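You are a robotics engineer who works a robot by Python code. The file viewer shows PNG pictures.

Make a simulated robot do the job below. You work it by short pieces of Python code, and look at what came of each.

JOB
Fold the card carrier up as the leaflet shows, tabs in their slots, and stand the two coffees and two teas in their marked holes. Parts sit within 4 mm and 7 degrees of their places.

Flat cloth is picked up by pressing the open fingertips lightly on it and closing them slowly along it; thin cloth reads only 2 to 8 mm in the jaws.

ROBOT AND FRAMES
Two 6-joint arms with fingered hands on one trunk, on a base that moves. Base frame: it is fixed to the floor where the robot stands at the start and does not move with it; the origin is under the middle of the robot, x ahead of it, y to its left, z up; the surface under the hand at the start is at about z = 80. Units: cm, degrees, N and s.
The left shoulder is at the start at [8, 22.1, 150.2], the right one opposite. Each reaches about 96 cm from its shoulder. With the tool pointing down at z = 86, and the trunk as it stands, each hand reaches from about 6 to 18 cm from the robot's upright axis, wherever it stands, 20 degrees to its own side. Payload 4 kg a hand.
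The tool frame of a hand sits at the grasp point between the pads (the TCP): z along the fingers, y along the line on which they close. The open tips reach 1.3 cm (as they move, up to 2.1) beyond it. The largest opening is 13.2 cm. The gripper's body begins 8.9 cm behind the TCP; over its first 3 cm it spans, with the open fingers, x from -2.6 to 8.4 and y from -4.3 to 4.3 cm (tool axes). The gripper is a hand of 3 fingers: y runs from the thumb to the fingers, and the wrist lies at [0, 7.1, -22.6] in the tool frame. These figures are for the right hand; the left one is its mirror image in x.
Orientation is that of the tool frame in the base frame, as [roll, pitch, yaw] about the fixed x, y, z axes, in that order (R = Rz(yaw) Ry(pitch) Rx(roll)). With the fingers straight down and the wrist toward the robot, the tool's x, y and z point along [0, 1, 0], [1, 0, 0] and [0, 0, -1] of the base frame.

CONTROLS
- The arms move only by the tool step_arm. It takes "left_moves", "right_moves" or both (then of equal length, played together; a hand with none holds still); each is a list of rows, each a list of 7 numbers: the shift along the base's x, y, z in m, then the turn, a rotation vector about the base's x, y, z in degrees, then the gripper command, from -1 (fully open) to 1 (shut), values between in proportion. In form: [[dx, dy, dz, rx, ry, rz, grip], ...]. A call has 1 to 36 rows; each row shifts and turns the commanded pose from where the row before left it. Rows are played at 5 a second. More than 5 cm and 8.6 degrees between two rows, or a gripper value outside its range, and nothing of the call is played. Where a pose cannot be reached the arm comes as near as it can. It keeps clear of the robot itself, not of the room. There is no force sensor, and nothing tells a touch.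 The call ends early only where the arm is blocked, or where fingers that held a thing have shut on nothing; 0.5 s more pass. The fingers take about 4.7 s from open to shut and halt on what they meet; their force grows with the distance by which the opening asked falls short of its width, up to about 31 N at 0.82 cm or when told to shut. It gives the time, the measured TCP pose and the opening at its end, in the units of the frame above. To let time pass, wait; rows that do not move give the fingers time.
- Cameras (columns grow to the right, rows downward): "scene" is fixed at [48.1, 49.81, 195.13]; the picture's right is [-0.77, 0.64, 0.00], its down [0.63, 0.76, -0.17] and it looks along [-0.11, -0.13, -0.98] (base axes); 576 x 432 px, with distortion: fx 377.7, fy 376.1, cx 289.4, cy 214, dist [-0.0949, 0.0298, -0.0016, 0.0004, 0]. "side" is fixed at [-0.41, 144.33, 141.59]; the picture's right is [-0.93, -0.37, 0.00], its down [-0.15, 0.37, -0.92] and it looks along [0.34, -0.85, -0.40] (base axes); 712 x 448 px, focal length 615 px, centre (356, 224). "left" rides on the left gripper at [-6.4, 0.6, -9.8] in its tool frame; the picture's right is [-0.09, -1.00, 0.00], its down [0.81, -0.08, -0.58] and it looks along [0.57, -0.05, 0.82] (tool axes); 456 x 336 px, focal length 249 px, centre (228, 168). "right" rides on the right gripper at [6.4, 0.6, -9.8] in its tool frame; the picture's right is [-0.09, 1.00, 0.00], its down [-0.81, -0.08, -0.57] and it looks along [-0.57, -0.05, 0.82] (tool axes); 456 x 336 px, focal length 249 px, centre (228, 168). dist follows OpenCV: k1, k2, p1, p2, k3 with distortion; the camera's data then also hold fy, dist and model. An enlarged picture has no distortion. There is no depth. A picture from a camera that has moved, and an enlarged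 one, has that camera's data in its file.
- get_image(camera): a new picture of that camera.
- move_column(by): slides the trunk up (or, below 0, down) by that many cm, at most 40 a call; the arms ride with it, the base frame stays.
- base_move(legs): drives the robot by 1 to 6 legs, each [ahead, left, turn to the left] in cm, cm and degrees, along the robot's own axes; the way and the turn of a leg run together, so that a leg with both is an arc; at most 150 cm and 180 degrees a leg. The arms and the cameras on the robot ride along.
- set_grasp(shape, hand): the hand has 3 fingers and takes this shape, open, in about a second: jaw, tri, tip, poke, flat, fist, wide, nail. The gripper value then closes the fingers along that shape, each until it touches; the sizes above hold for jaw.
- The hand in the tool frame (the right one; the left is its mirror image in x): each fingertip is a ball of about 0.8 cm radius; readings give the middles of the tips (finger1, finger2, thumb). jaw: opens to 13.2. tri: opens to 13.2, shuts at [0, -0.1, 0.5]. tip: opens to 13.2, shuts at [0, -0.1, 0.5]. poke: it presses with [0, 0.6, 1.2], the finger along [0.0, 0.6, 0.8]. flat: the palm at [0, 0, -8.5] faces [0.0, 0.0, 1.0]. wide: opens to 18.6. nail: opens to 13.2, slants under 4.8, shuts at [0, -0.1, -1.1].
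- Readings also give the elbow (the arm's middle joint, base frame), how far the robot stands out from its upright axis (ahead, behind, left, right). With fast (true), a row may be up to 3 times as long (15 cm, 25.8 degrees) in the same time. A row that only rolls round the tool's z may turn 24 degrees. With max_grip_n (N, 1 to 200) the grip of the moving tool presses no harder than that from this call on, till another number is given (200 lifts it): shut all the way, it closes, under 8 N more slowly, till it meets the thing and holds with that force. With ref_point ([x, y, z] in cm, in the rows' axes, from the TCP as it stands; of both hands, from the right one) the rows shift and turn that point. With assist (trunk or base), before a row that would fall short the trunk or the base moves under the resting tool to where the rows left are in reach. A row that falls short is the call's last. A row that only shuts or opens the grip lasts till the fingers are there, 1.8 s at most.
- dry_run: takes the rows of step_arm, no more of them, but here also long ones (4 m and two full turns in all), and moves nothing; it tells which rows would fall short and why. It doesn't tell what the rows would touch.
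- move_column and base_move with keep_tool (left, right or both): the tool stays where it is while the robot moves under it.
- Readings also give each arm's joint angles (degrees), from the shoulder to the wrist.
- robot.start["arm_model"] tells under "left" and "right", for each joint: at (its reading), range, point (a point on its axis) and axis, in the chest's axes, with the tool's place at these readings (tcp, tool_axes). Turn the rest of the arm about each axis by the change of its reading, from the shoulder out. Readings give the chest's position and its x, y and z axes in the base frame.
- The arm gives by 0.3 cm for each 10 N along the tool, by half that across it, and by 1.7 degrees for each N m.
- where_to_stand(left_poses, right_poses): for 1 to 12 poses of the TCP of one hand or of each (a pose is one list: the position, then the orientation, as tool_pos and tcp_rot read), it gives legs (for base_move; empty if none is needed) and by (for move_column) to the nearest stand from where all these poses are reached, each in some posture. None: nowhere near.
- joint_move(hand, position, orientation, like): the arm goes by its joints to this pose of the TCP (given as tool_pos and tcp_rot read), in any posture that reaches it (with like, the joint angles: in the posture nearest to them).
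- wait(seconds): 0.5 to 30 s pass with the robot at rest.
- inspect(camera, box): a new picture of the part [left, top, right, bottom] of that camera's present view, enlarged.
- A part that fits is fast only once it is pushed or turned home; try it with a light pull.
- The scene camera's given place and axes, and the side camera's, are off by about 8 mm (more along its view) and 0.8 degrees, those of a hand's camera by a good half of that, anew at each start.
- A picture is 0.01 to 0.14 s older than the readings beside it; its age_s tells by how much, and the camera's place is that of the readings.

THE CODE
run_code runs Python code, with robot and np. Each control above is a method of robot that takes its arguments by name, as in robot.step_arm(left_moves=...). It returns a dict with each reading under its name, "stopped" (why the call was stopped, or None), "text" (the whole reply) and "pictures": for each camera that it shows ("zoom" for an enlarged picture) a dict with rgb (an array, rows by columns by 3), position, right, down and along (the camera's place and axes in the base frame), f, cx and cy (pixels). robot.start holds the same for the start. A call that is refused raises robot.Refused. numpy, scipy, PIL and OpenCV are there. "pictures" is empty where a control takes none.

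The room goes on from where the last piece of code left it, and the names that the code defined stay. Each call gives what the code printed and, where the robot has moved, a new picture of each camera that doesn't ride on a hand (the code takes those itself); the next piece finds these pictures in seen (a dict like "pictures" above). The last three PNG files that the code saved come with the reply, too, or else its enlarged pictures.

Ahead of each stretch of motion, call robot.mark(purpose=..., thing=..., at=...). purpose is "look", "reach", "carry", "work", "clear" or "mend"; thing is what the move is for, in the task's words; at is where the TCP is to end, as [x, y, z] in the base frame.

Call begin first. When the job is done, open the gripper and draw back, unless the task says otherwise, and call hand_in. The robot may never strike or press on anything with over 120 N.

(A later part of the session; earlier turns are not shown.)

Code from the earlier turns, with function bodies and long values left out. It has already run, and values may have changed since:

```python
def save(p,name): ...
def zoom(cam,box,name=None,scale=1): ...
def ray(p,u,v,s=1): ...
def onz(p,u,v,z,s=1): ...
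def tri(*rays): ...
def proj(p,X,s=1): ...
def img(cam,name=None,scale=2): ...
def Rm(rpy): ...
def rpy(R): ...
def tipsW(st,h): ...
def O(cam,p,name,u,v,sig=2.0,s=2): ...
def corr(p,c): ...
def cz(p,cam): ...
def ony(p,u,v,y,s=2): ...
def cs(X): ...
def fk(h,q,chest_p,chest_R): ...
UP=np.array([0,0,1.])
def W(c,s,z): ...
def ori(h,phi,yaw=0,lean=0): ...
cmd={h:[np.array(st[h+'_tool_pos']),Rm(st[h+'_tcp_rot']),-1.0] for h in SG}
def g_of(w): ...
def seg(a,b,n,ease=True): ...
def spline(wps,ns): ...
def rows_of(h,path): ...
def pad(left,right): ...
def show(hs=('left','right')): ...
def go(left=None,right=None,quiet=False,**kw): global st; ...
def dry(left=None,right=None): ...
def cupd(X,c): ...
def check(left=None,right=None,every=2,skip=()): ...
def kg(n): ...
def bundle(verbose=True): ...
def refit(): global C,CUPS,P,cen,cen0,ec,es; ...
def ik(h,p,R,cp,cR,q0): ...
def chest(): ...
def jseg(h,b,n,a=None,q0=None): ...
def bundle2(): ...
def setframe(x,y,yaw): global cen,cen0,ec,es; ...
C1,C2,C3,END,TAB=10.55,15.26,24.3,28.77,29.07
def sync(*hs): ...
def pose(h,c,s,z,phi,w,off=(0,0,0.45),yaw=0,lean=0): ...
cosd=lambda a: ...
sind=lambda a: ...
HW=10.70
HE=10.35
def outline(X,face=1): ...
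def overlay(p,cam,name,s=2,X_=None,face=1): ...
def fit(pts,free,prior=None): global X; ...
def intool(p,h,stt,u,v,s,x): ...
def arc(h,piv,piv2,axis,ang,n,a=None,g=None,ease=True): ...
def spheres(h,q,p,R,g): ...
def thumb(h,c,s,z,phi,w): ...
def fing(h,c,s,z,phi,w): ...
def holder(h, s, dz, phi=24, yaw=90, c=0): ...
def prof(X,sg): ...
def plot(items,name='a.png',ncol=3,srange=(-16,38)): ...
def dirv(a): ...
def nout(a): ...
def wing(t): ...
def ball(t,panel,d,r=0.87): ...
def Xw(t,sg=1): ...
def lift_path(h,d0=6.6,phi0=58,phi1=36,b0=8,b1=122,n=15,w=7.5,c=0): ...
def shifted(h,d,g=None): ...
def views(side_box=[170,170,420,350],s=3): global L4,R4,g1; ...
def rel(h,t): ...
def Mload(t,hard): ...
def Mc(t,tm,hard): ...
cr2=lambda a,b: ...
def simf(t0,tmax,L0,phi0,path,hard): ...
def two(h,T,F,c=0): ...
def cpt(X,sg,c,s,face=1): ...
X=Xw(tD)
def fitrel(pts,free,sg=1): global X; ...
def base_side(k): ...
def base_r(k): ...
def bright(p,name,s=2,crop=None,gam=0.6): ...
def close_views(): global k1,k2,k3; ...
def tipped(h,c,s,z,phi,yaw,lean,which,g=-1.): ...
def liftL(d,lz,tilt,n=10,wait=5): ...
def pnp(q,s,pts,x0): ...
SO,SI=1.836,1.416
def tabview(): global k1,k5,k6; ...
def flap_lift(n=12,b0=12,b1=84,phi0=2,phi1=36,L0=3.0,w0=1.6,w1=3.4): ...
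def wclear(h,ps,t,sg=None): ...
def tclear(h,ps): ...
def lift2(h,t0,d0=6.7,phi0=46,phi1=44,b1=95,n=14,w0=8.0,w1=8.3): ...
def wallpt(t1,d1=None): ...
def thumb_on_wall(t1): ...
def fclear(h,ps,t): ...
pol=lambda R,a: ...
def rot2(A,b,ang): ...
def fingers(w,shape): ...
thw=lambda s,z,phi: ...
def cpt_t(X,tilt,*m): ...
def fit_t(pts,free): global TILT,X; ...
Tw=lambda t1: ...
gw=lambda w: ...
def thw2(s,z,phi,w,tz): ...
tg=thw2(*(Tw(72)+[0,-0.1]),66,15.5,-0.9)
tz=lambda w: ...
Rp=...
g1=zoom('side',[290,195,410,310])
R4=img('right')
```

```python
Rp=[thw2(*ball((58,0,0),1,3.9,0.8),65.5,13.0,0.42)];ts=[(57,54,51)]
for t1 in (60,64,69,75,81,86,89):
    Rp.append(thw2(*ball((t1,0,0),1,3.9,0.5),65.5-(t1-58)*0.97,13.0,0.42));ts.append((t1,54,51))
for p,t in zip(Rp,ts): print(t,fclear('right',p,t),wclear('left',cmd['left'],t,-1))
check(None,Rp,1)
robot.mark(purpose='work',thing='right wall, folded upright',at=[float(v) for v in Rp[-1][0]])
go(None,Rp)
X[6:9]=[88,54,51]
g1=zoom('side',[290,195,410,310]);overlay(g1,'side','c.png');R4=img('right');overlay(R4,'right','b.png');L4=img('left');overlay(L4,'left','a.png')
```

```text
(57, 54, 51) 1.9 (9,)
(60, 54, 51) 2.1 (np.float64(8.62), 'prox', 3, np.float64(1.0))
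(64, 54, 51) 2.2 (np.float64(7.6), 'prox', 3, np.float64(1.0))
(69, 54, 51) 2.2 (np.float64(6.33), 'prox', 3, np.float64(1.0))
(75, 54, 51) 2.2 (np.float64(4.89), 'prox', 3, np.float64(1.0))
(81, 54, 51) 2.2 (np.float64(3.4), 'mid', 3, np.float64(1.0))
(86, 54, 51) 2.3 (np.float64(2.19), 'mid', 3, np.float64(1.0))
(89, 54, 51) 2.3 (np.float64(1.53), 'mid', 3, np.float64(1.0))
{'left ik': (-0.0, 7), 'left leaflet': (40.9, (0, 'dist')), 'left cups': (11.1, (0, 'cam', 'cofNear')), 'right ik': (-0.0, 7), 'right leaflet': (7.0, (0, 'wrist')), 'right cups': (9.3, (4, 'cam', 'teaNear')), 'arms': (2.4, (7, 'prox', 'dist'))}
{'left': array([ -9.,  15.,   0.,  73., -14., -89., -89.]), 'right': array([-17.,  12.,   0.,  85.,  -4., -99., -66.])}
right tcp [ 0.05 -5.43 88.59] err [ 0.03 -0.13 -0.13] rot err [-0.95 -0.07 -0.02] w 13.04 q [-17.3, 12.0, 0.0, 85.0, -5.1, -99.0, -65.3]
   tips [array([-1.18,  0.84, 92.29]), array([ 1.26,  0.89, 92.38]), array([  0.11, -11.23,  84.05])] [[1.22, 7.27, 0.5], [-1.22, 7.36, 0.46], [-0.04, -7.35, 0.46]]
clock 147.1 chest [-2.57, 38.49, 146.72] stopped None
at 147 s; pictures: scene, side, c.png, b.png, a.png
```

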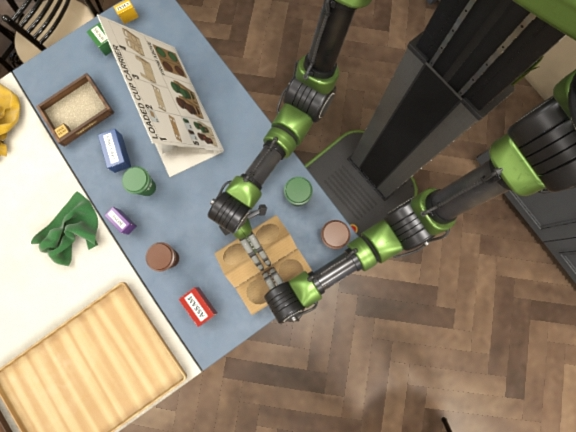

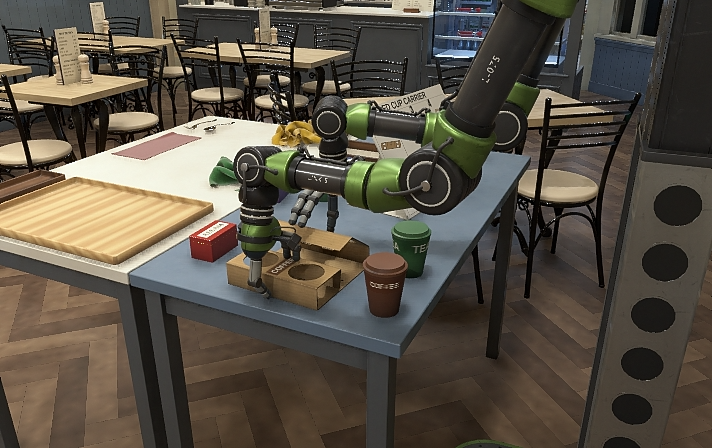

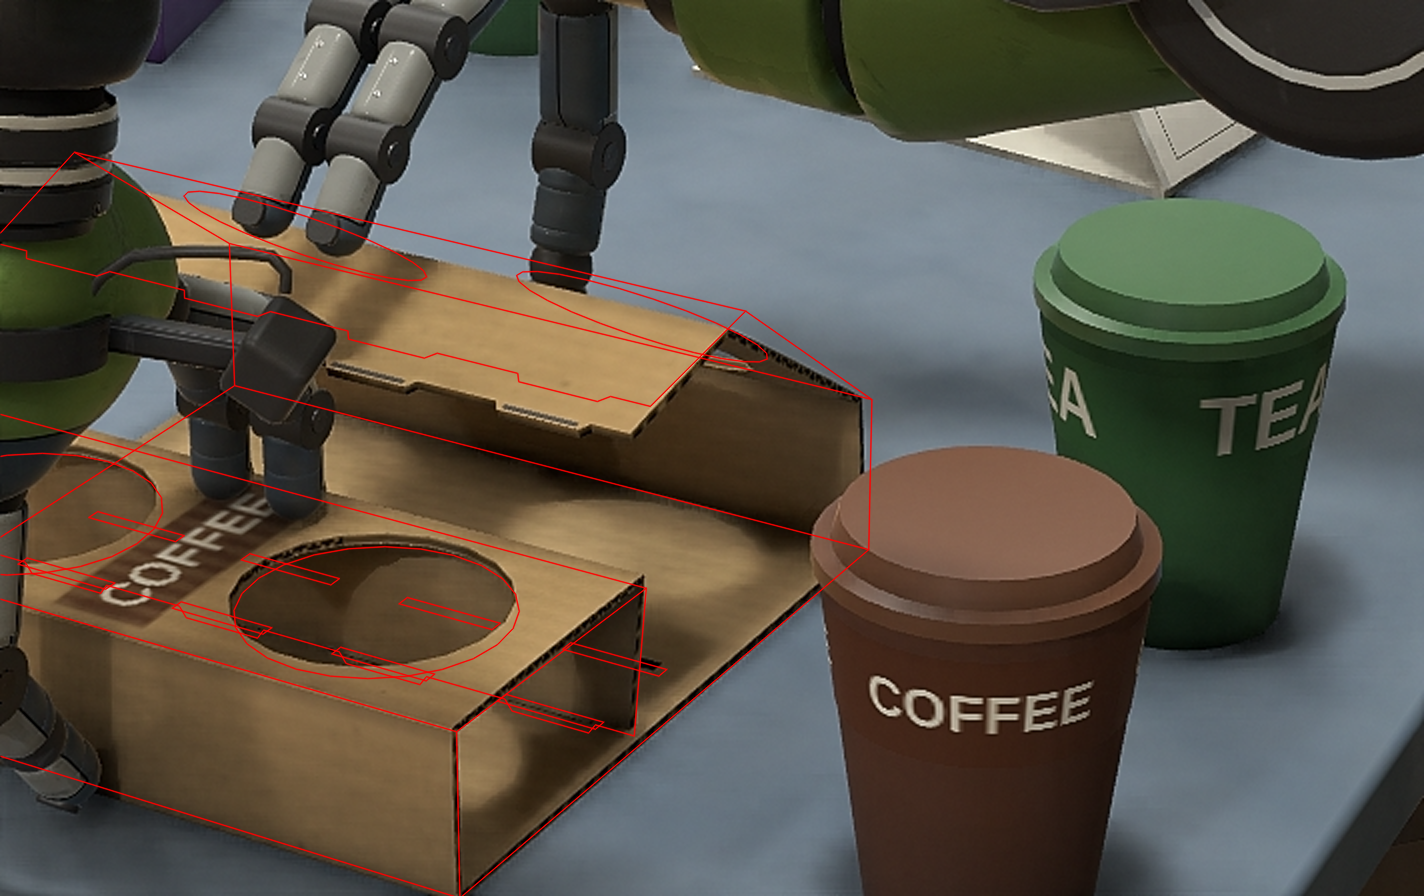

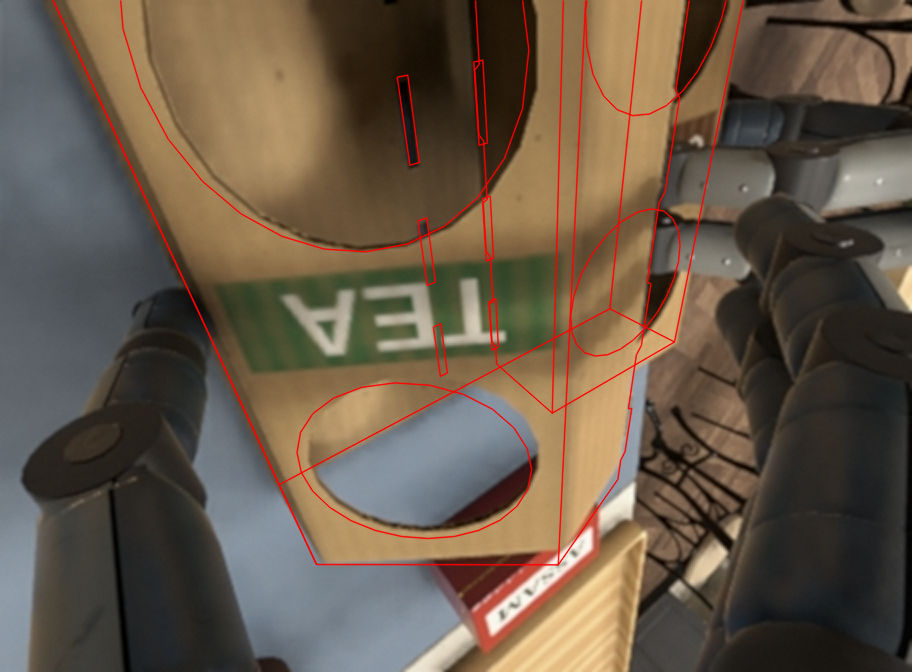

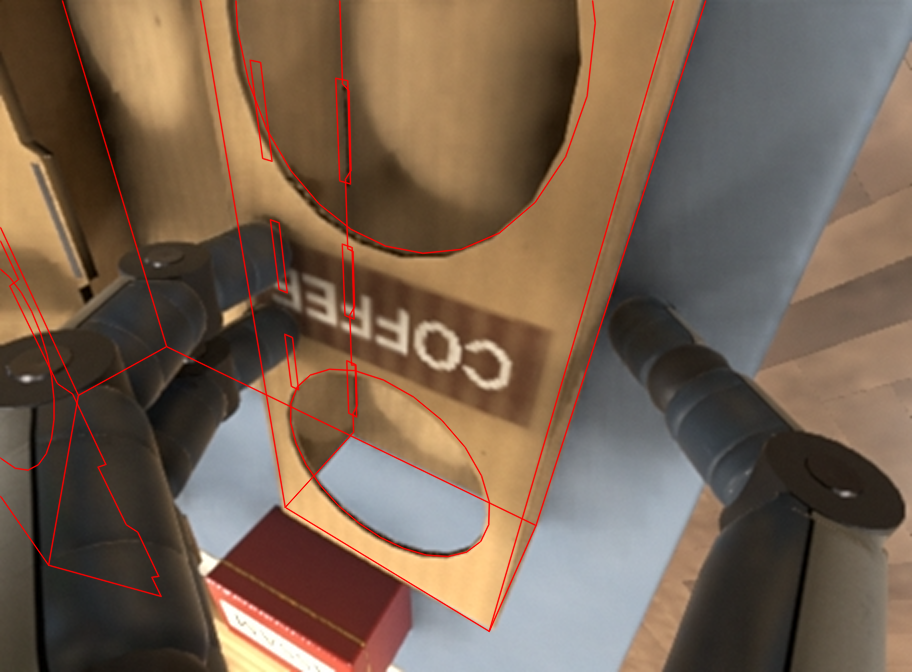

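```python
def fw(s,z,phi,w=13.0): return [*fing('right',0,s,z,phi,w)[:2],gw(w)]
print(cs(cmd['right'][0]+cmd['right'][1]@np.array([0,7.3,.5])))
tg=fw(-0.7,91.95,33)
print(cs(tg[0]+tg[1]@np.array([0,-7.37,.42])))
robot.mark(purpose='reach',thing='right end flap',at=[float(v) for v in fw(-0.6,89.9,24)[0]])
go(None,seg(cmd['right'],tg,2))
g1=zoom('side',[290,195,410,310]);bright(g1,'c.png');R4=img('right');bright(R4,'b.png')
```

```text
[-0.    0.93 92.54]
[ -0.   -11.65  84.03]
right tcp [-0.07 -5.54 88.41] err [-0.05  0.16  0.02] rot err [-0.4   0.06 -0.22] w 12.85 q [-17.9, 12.5, 0.0, 84.3, -6.8, -99.9, -65.0]
   tips [array([-1.27,  0.86, 91.91]), array([ 1.17,  0.9 , 91.99]), array([ -0.07, -11.13,  84.19])] [[1.22, 7.27, 0.5], [-1.22, 7.36, 0.46], [-0.03, -6.98, 0.54]]
clock 148.1 chest [-2.56, 38.54, 146.72] stopped None
at 148 s; pictures: scene, side, c.png, b.png
```

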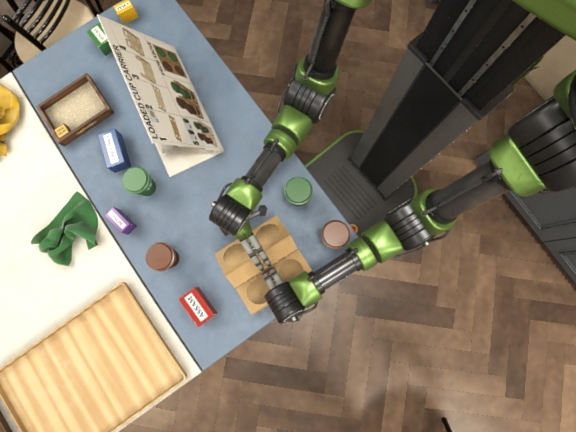

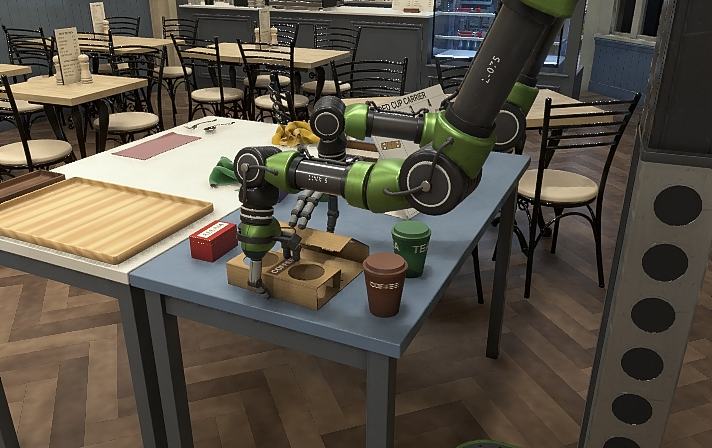

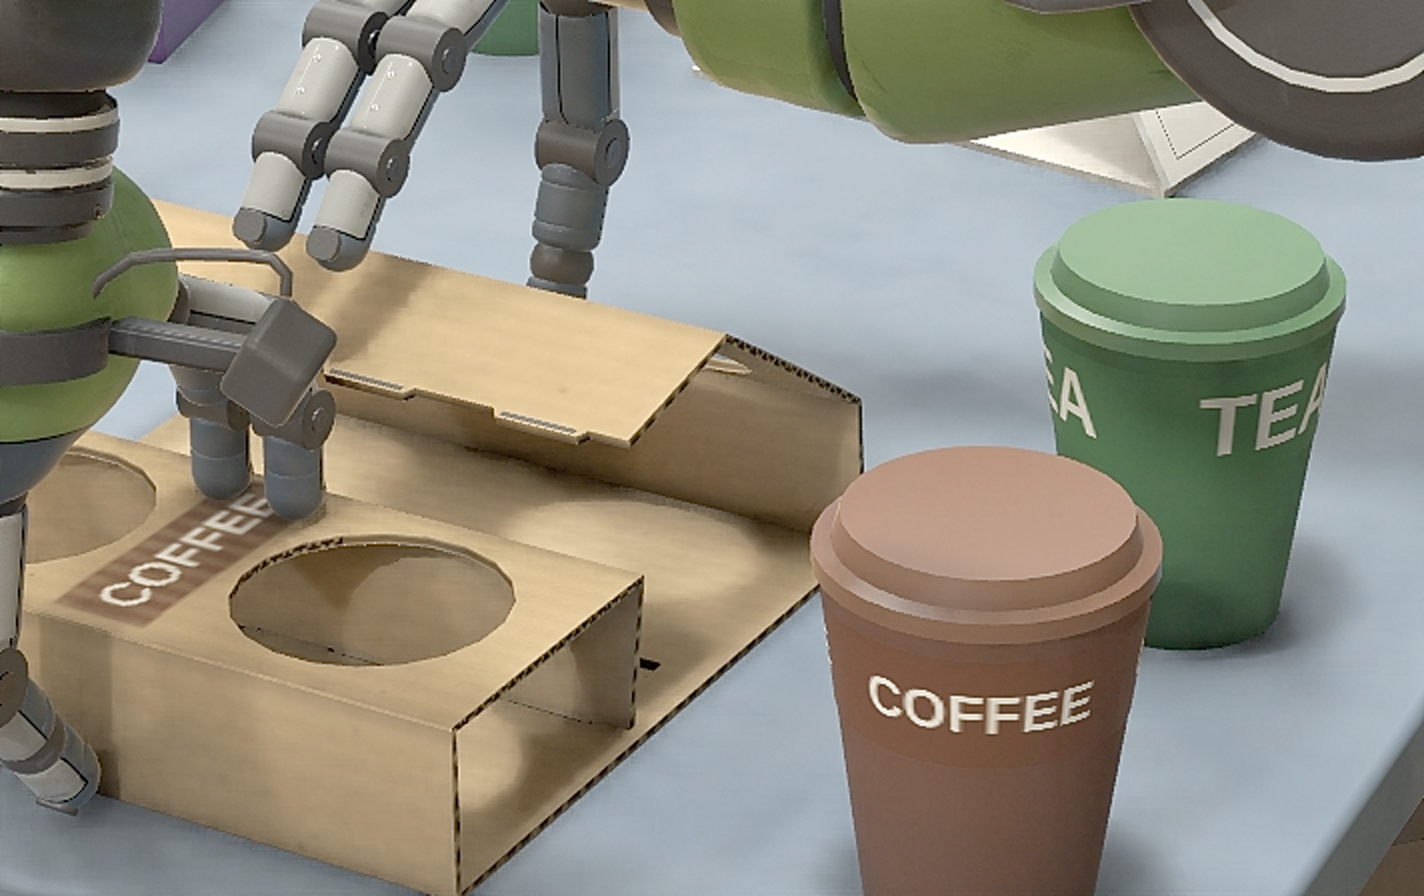

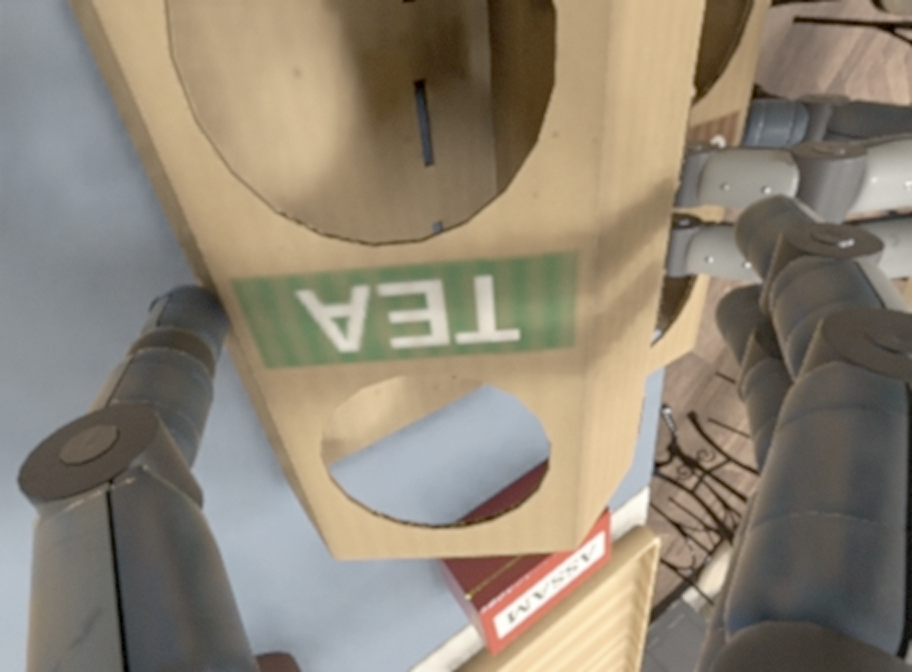

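```python
tg=fw(-0.65,91.0,29.0)
print(cs(tg[0]+tg[1]@np.array([0,-7.37,.42])))
go(None,seg(cmd['right'],tg,2))
g1=zoom('side',[290,195,410,310]);bright(g1,'c.png');R4=img('right');bright(R4,'b.png')
```

```text
[ -0.   -12.22  83.96]
right tcp [ 0.03 -5.82 88.04] err [0.05 0.15 0.14] rot err [-0.33 -0.16 -0.02] w 12.91 q [-19.2, 13.4, 0.0, 83.0, -10.2, -101.1, -64.4]
   tips [array([-1.2 ,  0.8 , 91.09]), array([ 1.24,  0.86, 91.18]), array([  0.07, -12.21,  84.16])] [[1.22, 7.27, 0.5], [-1.22, 7.36, 0.46], [-0.03, -7.47, 0.33]]
clock 149.7 chest [-2.64, 38.57, 146.73] stopped None
at 150 s; pictures: scene, side, c.png, b.png
```

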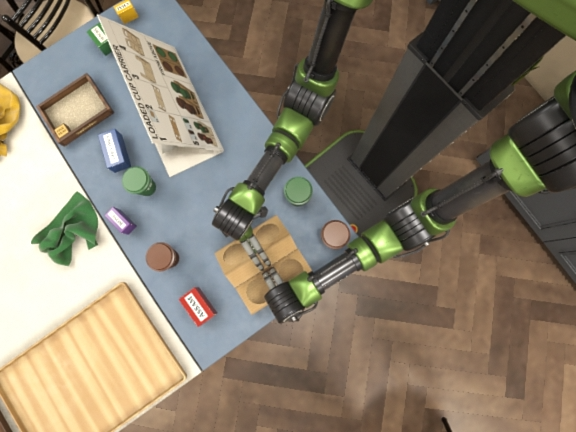

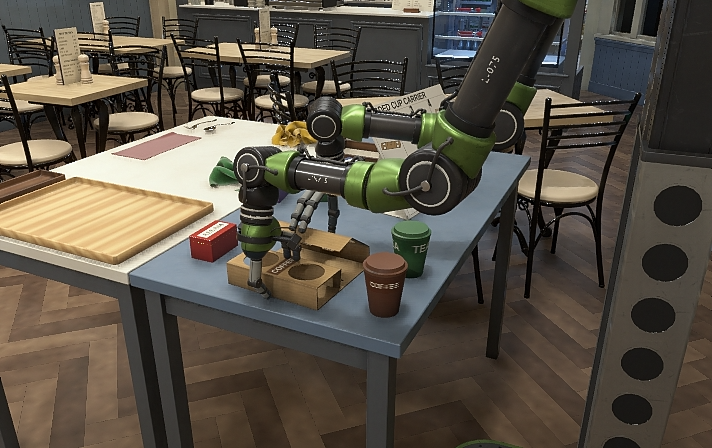

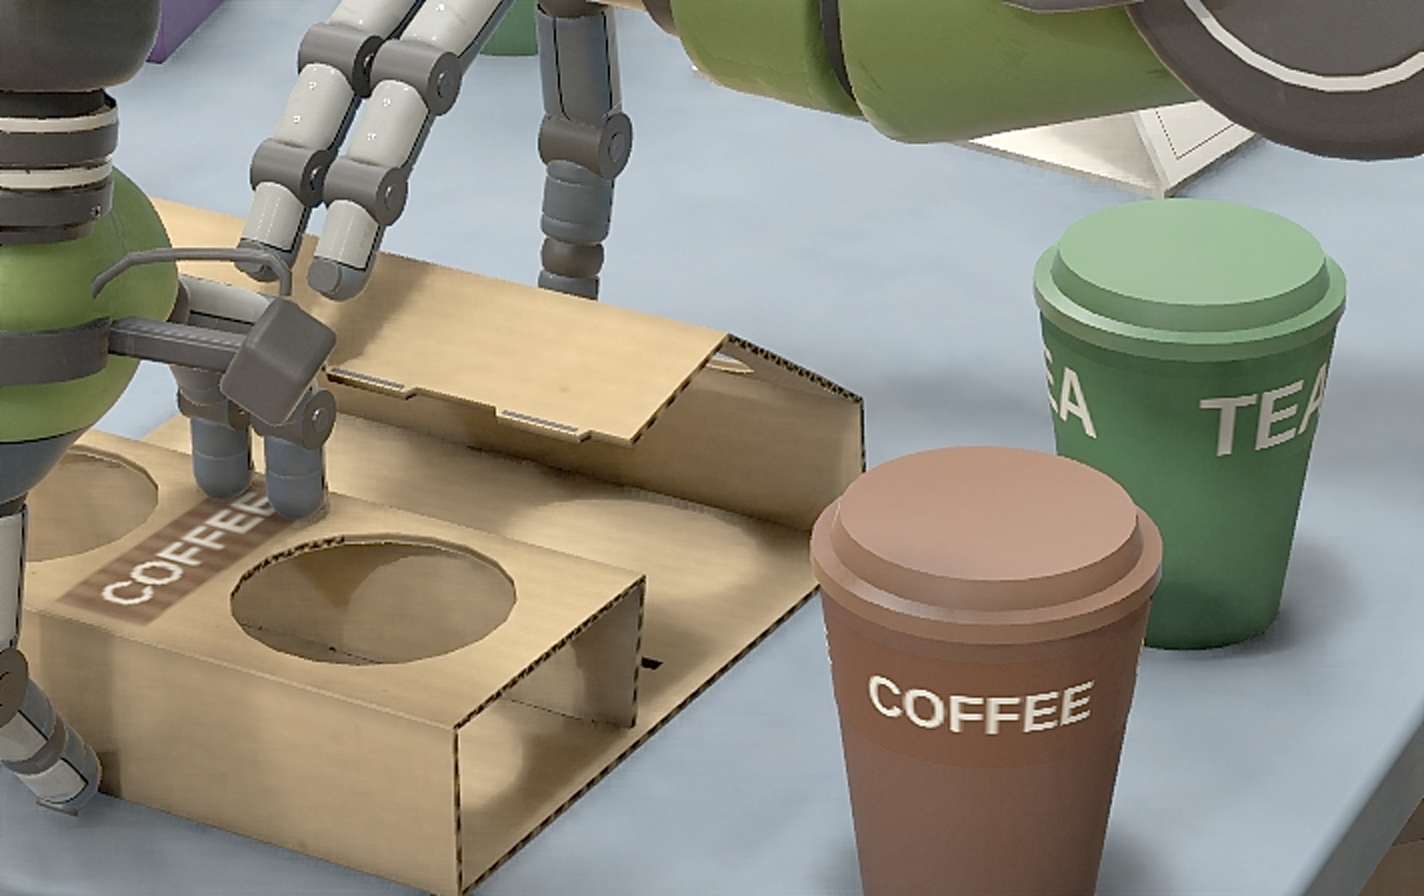

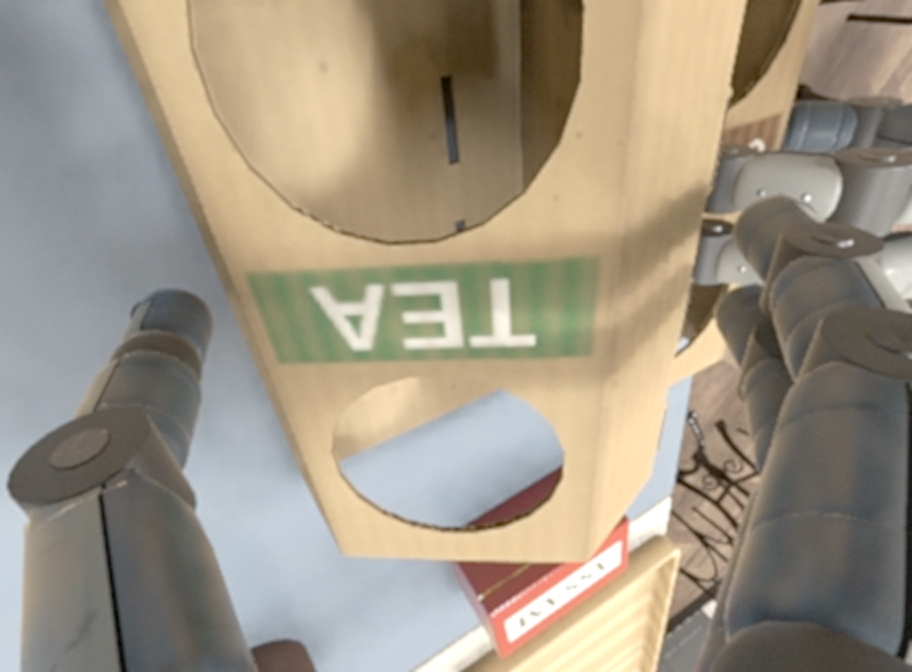

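```python
X[6:9]=[94,54,51]
pts=[(g1,'side',2,(861,400),(-1,-HW,C2,0)),(g1,'side',2,(729,338),(-1,-HW,C3,0)),(g1,'side',2,(632,444),(-1,-HE,END,0)),(g1,'side',2,(456,731),(1,-HW,C2,0)),(g1,'side',2,(644,580),(1,-HW,C3,0)),(g1,'side',2,(665,661),(-1,-9.29,SO,1)),(g1,'side',2,(635,727),(1,-HE,END,0)),
(R4,'right',2,(343,555),(-1,HW,C2,-1)),(R4,'right',2,(588,563),(-1,HW,C3,-1)),(R4,'right',2,(651,481),(-1,HE,END,-1)),(R4,'right',2,(440,77),(-1,-4.09,SO,1)),(R4,'right',2,(452,76),(-1,-4.09,SI,1)),(R4,'right',2,(449,164),(-1,-1.11,SO,1)),(R4,'right',2,(460,163),(-1,-1.11,SI,1))]
fitrel(pts,[0,1,2,6,7,8],-1);print(cs(np.r_[X[:2],0]));setframe(*X[:3]);t0=tuple(X[6:9]);rel('right',t0)
bias=np.array([0.15,-0.12])
Rp=[fw(*(ball(t0,3,3.8,1.5)+bias),25.5),fw(*(ball(t0,3,3.8,0.9)+bias),23)]
for d3,phi in ((7,20.5),(14,18),(20,16)):
    Rp.append(fw(*(ball((t0[0],t0[1],t0[2]+d3),3,3.8-0.8*np.radians(d3+phi-23),0.85)+bias),phi))
for p in Rp: print(cs(p[0]+p[1]@np.array([0,7.3,.5])),cs(p[0]+p[1]@np.array([0,-7.37,.42])))
check(None,Rp,1)
```

```text
X [51.19 42.   -7.83 89.08 91.7  88.66 94.07 52.44 50.27] off [ 0.02  0.06  0.12 -0.02 -0.06 -0.24] res [0.03 0.06 0.04 0.07 0.03 0.09 0.04 0.05 0.02 0.1  0.02 0.04 0.08 0.03]
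c2 [  0.32 -10.5   84.88] c3 [ 0.28 -2.96 89.87] tab tip [ 0.26  1.61 88.49]
[ 0.27 -0.28  0.  ]
f1 [-1.09 91.09] [(11.71, -10.83), (12.85, -1.06), (3.25, 2.26)]
f2 [-1.13 91.18] [(11.8, -10.87), (12.94, -1.01), (3.27, 2.35)]
th [11.93 84.16] [(3.88, 1.66), (-1.82, 0.35), (-7.21, -8.13)]
wing  [[10.55, 80.18], [10.22, 84.88], [2.68, 89.87], [-1.89, 88.49]]
[ 0.    1.24 90.09] [  0.   -12.03  83.84]
[ 0.    1.07 89.51] [  0.   -12.46  83.85]
[-0.    0.94 89.02] [  0.   -12.83  83.96]
[-0.    0.76 88.6 ] [  0.   -13.21  84.14]
[-0.    0.58 88.26] [ -0.   -13.54  84.29]
{'left ik': (-0.0, 4), 'left leaflet': (40.9, (0, 'dist')), 'left cups': (11.1, (0, 'cam', 'cofNear')), 'right ik': (-0.0, 4), 'right leaflet': (23.4, (0, 'body')), 'right cups': (9.5, (1, 'cam', 'teaNear')), 'arms': (1.2, (2, 'mid', 'dist'))}
{'left': array([ -9.,  15.,   0.,  73., -14., -89., -89.]), 'right': array([ -24.,   17.,    0.,   76.,  -21., -106.,  -62.])}
at 150 s; pictures: none, as the robot has not moved
```

```python
robot.mark(purpose='work',thing='right end flap, curled down',at=[float(v) for v in Rp[-1][0]])
go(None,Rp)
X[8]+=19
g1=zoom('side',[290,195,410,310]);overlay(g1,'side','c.png');R4=img('right');overlay(R4,'right','b.png')
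```

```text
right tcp [-0.06 -6.46 86.82] err [-0.05  0.12  0.09] rot err [-0.24 -0.27  0.23] w 13.12 q [-23.7, 17.4, 0.0, 76.3, -21.5, -105.4, -62.4]
   tips [array([-1.27,  0.95, 88.42]), array([ 1.12,  0.76, 88.36]), array([  0.01, -13.56,  84.47])] [[1.17, 7.57, 0.47], [-1.22, 7.36, 0.49], [-0.03, -7.47, 0.33]]
clock 151.2 chest [-2.65, 38.59, 146.72] stopped None
at 151 s; pictures: scene, side, c.png, b.png
```

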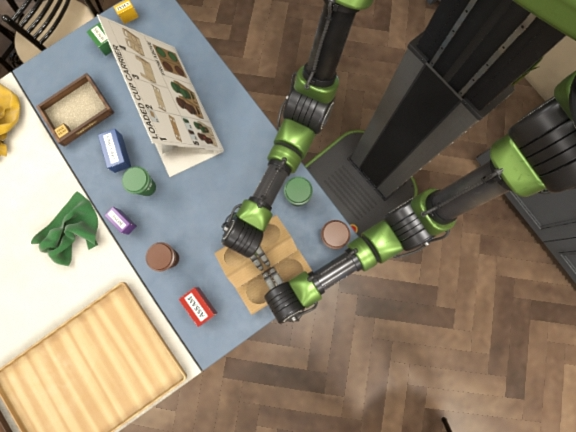

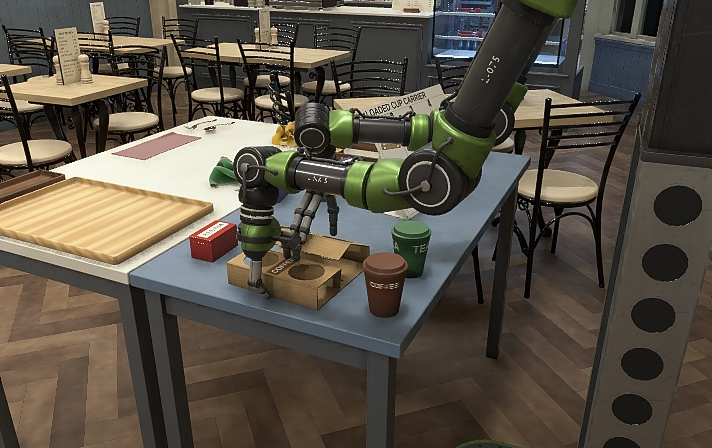

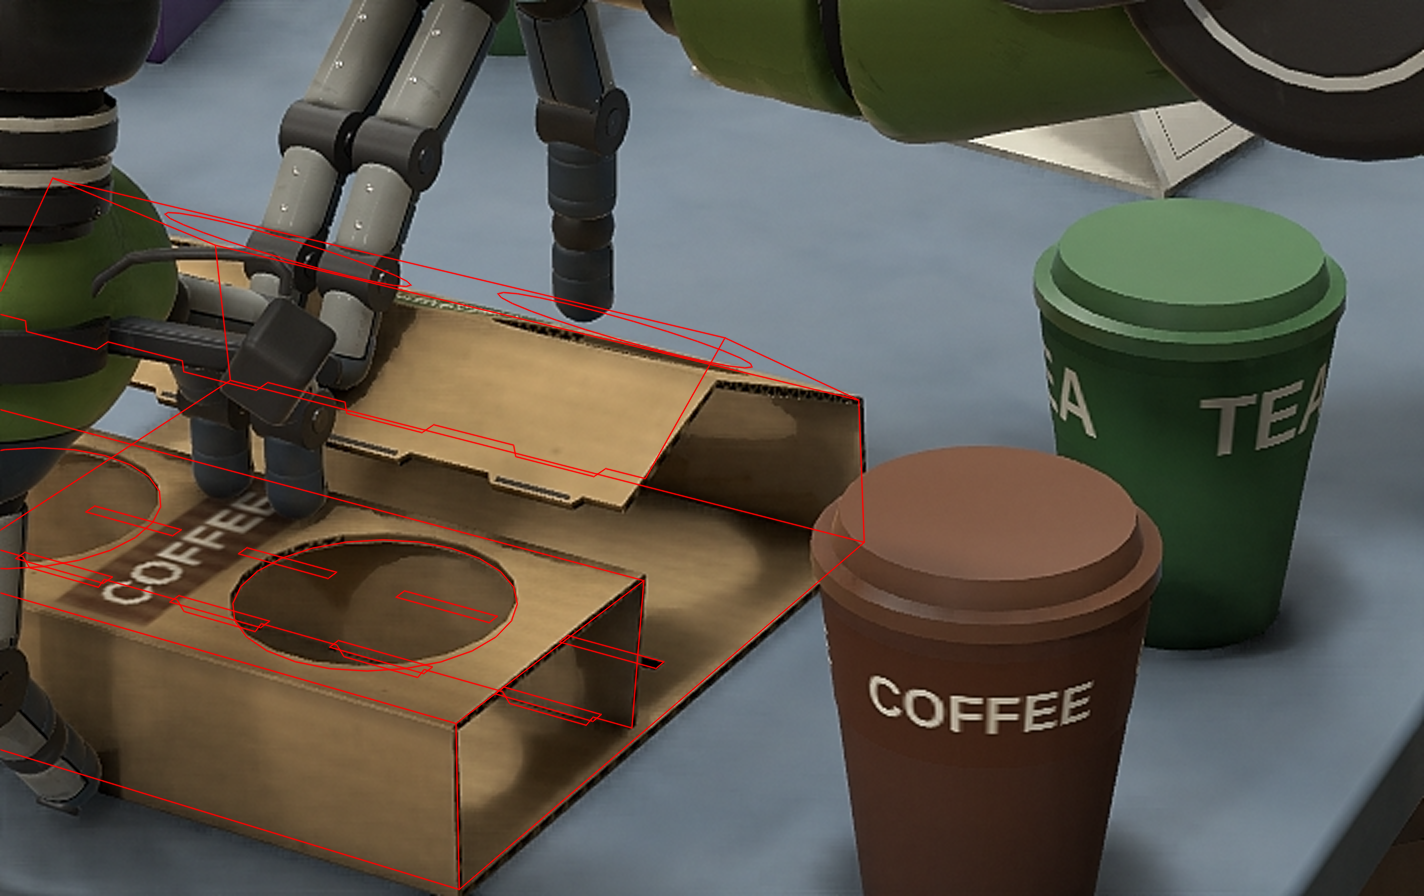

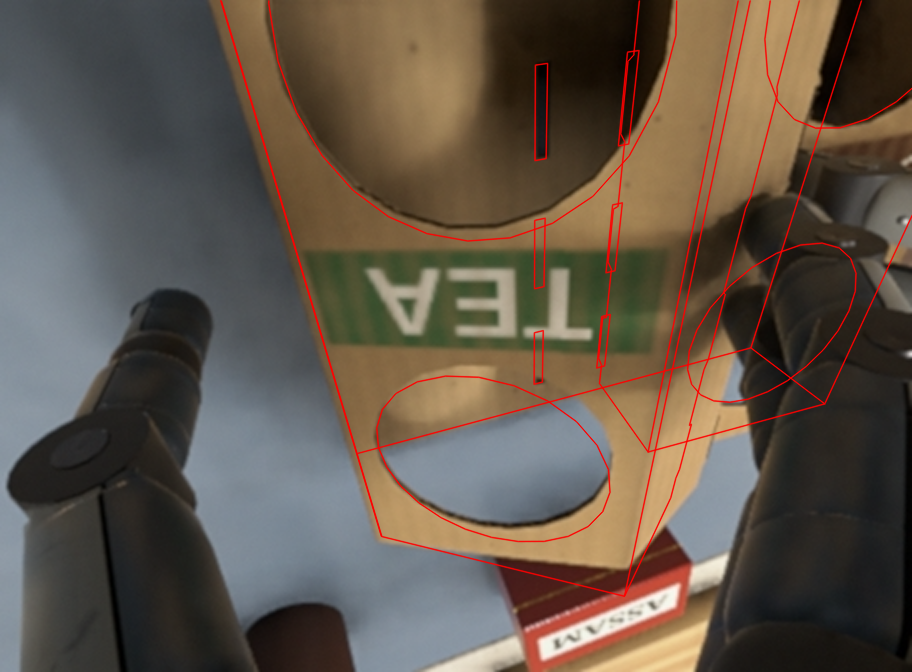

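```python
def link_ball(t,a,phi):
    E=wing(t)[3];al=phi+14;u=np.array([-sind(al),-cosd(al)]);n=np.array([cosd(al),-sind(al)]);return E-0.92*n+a*u
HL=fing('left',0,6.6,85.3,35,5.6)
l1=shifted('left',1.0*UP);l2=fing('left',0,6.5,86.2,35,5.6)
Lp=[cmd['left']]+spline([cmd['left'],l1,l2,HL],[2,6,2])
for p in Lp: print(cs(p[0]+p[1]@np.array([0,.8+(1-p[2])*3.3,.5])),cs(p[0]+p[1]@np.array([0,-.87-(1-p[2])*3.3,.42])))
B=lambda p,phi:fw(*(np.array(p)+bias),phi)
R1_=[B((-1.0,89.1),16),B((-1.2,89.6),15.5),B((-1.3,89.7),15),B((-1.45,89.7),14),B((-1.7,89.65),13),B((-2.1,89.6),12),B((-2.6,89.4),10.5),B((-3.05,88.9),9),B((-3.25,88.3),8),B(link_ball(t0,1.0,7)+[-0.1,0],7)]
R1_=R1_+[R1_[-1]]
a1,a2=t0[0],t0[1]
R2_=[B(link_ball((a1,a2,55),0.9,7),7),B(link_ball((a1,a2+.5,62),0.6,8),8),B(link_ball((a1,a2+1.5,69),0.1,10),10),B(ball((a1,a2+3,76),3,4.25),12),B(ball((a1,a2+4,81),3,4.0),13)]
for p in R1_+R2_: print(cs(p[0]+p[1]@np.array([0,7.3,.5])),cs(p[0]+p[1]@np.array([0,-7.37,.42])))
check(Lp,R1_+R2_,1);dry(Lp,R1_+R2_)
```

```text
[-0.26  3.13 85.15] [-0.22 11.95 80.94]
[-0.26  3.13 85.64] [-0.22 11.95 81.43]
[-0.26  3.13 86.15] [-0.22 11.95 81.94]
[-0.24  3.5  86.2 ] [-0.21 11.83 81.95]
[-0.19  4.08 86.23] [-0.17 11.94 81.97]
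[-0.13  4.77 86.24] [-0.11 12.15 81.99]
[-0.07  5.47 86.24] [-0.06 12.38 82.02]
[-0.02  6.08 86.23] [-0.02 12.53 82.05]
[ 0.   6.5 86.2] [-0.  12.5 82.1]
[ 0.    6.57 85.75] [ 0.   12.57 81.65]
[ 0.   6.6 85.3] [-0.  12.6 81.2]
[-0.    0.85 88.98] [ -0.   -13.27  85.01]
[ 0.    1.05 89.48] [ -0.   -13.11  85.64]
[-0.    1.15 89.58] [ -0.   -13.04  85.86]
[-0.    1.3  89.58] [ -0.   -12.95  86.11]
[ 0.    1.55 89.53] [  0.   -12.76  86.31]
[-0.    1.95 89.48] [ -0.   -12.42  86.51]
[-0.    2.45 89.28] [ -0.   -11.99  86.69]
[-0.    2.9  88.78] [ -0.   -11.6   86.56]
[ 0.    3.1  88.18] [  0.   -11.44  86.22]
[-0.    3.06 87.77] [  0.   -11.51  86.06]
[-0.    3.06 87.77] [  0.   -11.51  86.06]
[-0.    2.79 87.49] [ -0.   -11.78  85.78]
[-0.    2.47 87.16] [ -0.   -12.07  85.19]
[ 0.    1.99 86.96] [  0.   -12.47  84.49]
[-0.    1.02 86.92] [ -0.   -13.34  83.95]
[-0.    0.67 86.62] [  0.   -13.64  83.4 ]
{'left ik': (-0.0, 15), 'left leaflet': (40.9, (2, 'dist')), 'left cups': (11.1, (0, 'cam', 'cofNear')), 'right ik': (-0.0, 15), 'right leaflet': (24.0, (15, 'prox')), 'right cups': (9.1, (15, 'cam', 'teaNear')), 'arms': (0.8, (2, 'mid', 'dist'))}
{'left': array([ -2.,  16.,   0.,  71.,  -5., -87., -95.]), 'right': array([ -25.,   19.,    0.,   72.,  -23., -105.,  -61.])}
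left 16 max step 0.506910130899854 1.5005773614822429
right 16 max step 0.9806582653035152 2.0000000000000013
every row is in reach
left fingertips at the last pose, as now bent (base frame): [[50.7, 47.5, 86.0], [53.1, 47.2, 86.0], [53.0, 55.5, 80.5]]
right fingertips at the last pose, as now bent (base frame): [[50.1, 43.1, 86.7], [52.4, 42.7, 86.7], [49.3, 28.5, 83.5]]
at 151 s; pictures: scene, side
```

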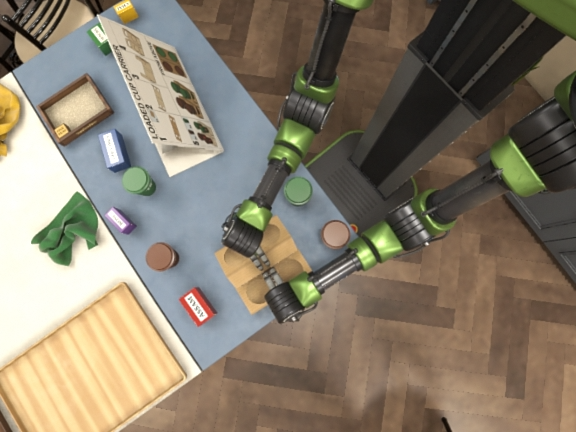

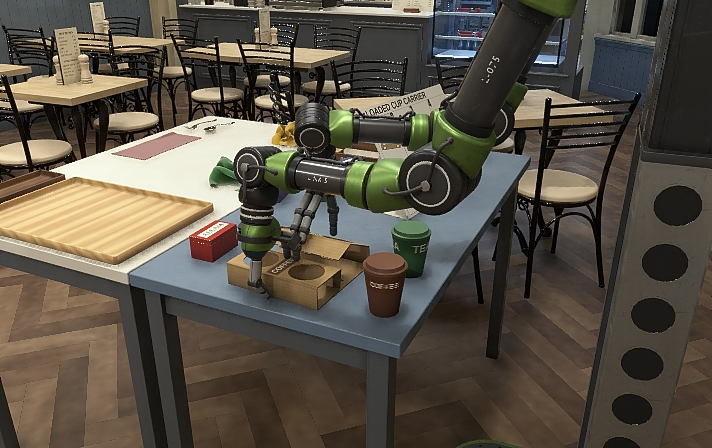

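```python
robot.mark(purpose='mend',thing='right end flap, fingers behind its edge',at=[float(v) for v in R1_[-1][0]])
go(Lp,R1_,quiet=True)
robot.mark(purpose='work',thing='right end flap, curled down',at=[float(v) for v in R2_[2][0]])
go(None,R2_[:3])
X[6:9]=[a1,a2+1.5,69]
g1=zoom('side',[290,195,410,310]);overlay(g1,'side','c.png');L4=img('left');overlay(L4,'left','b.png');rel('right',X[6:9])
```

```text
right tcp [-0.01 -5.34 86.36] err [-0.02 -0.05  0.18] rot err [-0.65 -0.32  0.13] w 12.94 q [-27.4, 21.1, 0.0, 69.7, -26.0, -107.3, -59.1]
   tips [array([-1.31,  2.01, 87.05]), array([ 1.19,  1.98, 87.16]), array([  0.04, -12.66,  84.81])] [[1.27, 7.37, 0.51], [-1.23, 7.35, 0.41], [-0.03, -7.47, 0.33]]
clock 155.2 chest [-2.68, 38.57, 146.73] stopped None
f1 [-2.01 87.05] [(7.74, -12.04), (11.52, -4.64), (5.22, 0.65)]
f2 [-1.98 87.16] [(7.86, -12.0), (11.55, -4.52), (5.12, 0.73)]
th [12.66 84.81] [(4.47, 2.43), (-2.1, 1.24), (-5.15, -9.96)]
wing  [[10.55, 80.18], [10.22, 84.88], [2.55, 89.67], [-1.26, 86.8]]
at 155 s; pictures: scene, side, c.png, b.png
```

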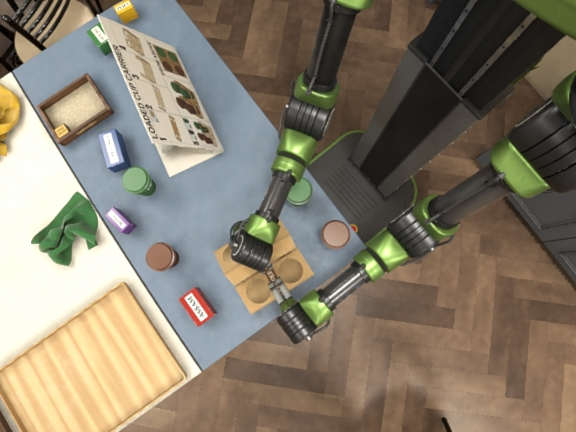

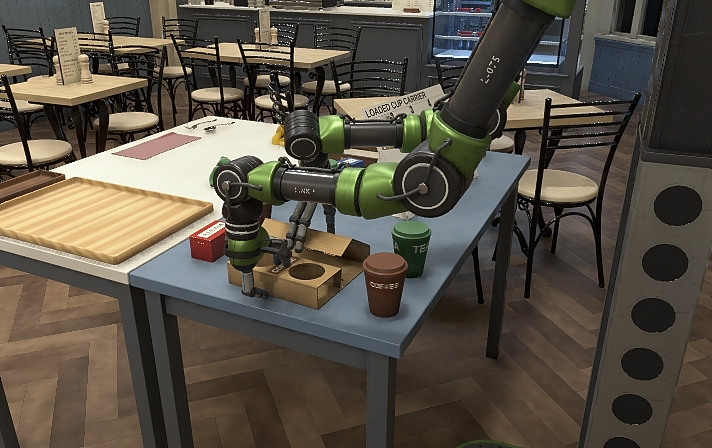

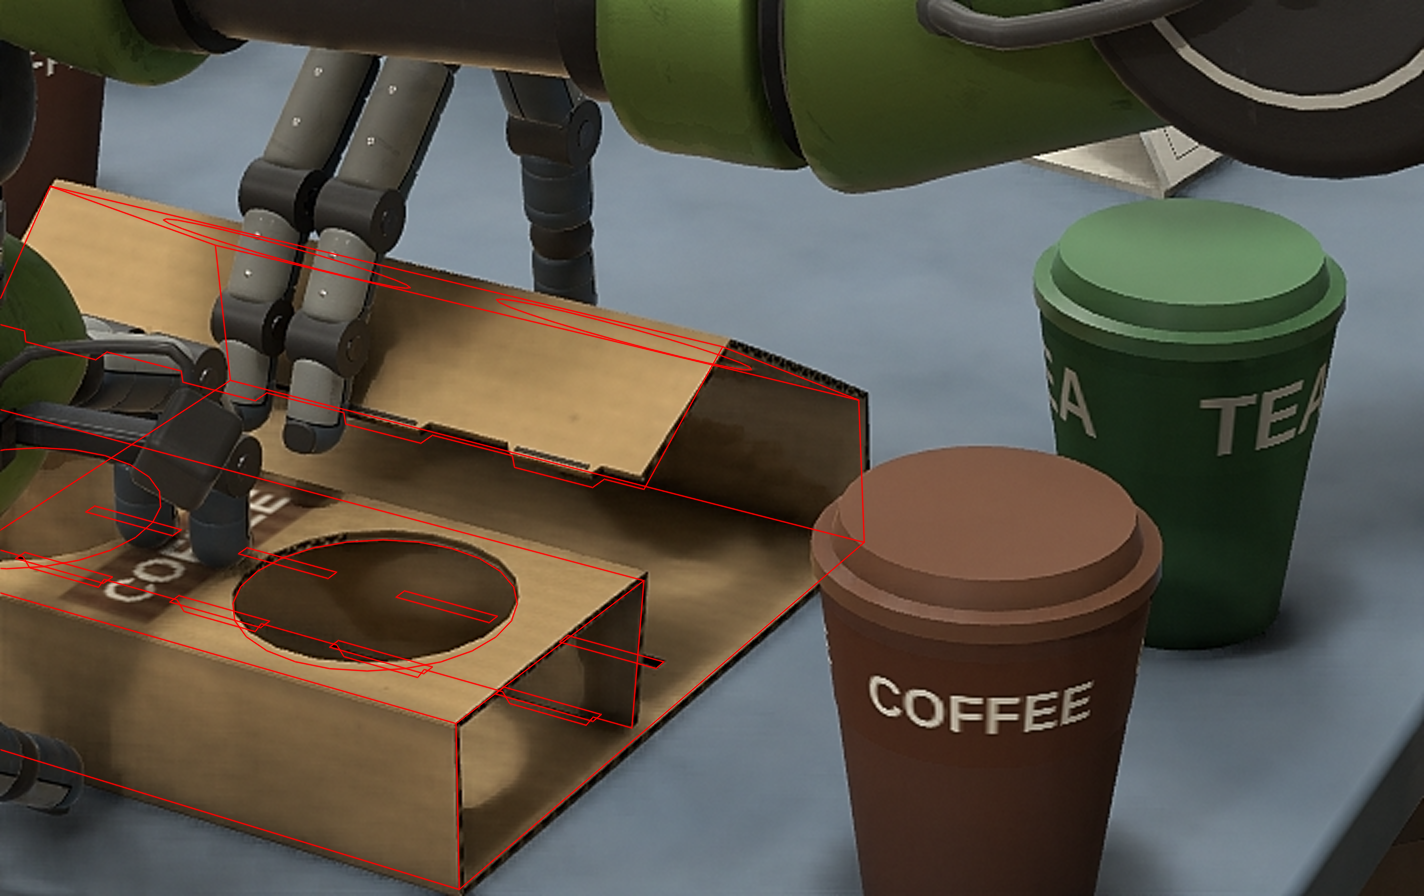

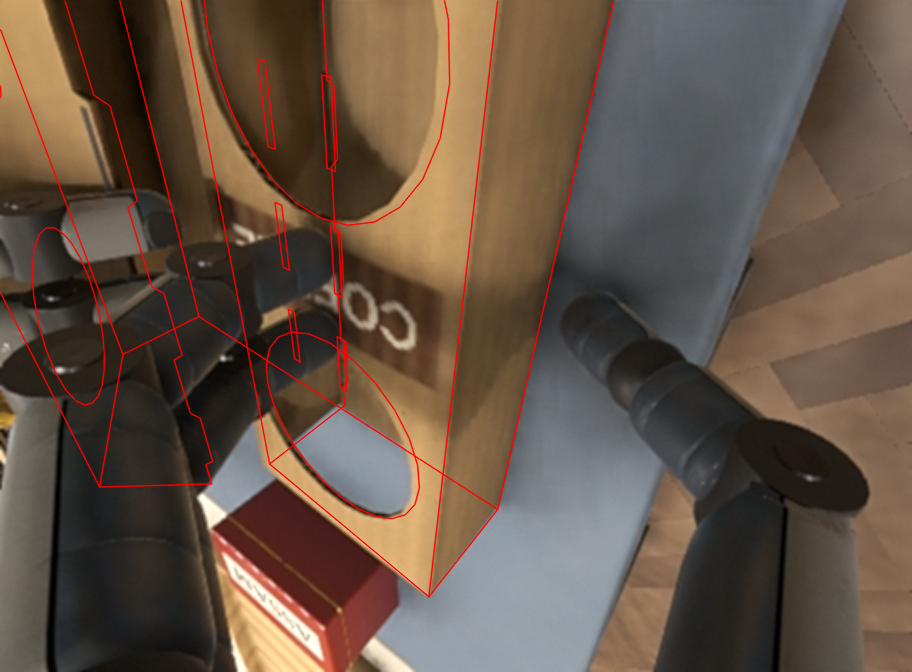

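```python
a1=93.5
Rp=[B(ball((a1,a2+2,73),3,4.75),11),B(ball((a1,a2+3,77),3,4.35),12.5),B(ball((a1,a2+4.5,81),3,4.05),14),B(ball((a1,a2+7,85),3,3.85),15),B(ball((a1,a2+10,87),3,3.75),15)]
for p in Rp: print(cs(p[0]+p[1]@np.array([0,7.3,.5])),cs(p[0]+p[1]@np.array([0,-7.37,.42])))
robot.mark(purpose='work',thing='right end flap, curled down',at=[float(v) for v in Rp[-1][0]])
go(None,Rp)
X[6:9]=[a1,a2+10,86]
g1=zoom('side',[290,195,410,310]);overlay(g1,'side','c.png');bright(g1,'a.png');R4=img('right');bright(R4,'b.png')
```

```text
[ 0.    1.41 87.1 ] [  0.   -13.01  84.38]
[-0.    0.98 86.9 ] [ -0.   -13.36  83.81]
[-0.    0.66 86.6 ] [ -0.   -13.6   83.13]
[-0.    0.42 86.07] [ -0.   -13.77  82.35]
[-0.    0.32 85.5 ] [ -0.   -13.87  81.78]
right tcp [-0.14 -6.78 84.25] err [-0.13  0.09  0.15] rot err [-0.41 -0.05  0.13] w 12.95 q [-24.0, 18.1, 0.0, 70.9, -22.0, -101.8, -60.5]
   tips [array([-1.38,  0.47, 85.59]), array([ 1.08,  0.45, 85.66]), array([ -0.09, -13.93,  82.05])] [[1.22, 7.36, 0.53], [-1.24, 7.35, 0.46], [-0.03, -7.47, 0.33]]
clock 156.7 chest [-2.69, 38.59, 146.72] stopped None
at 157 s; pictures: scene, side, c.png, a.png, b.png
```

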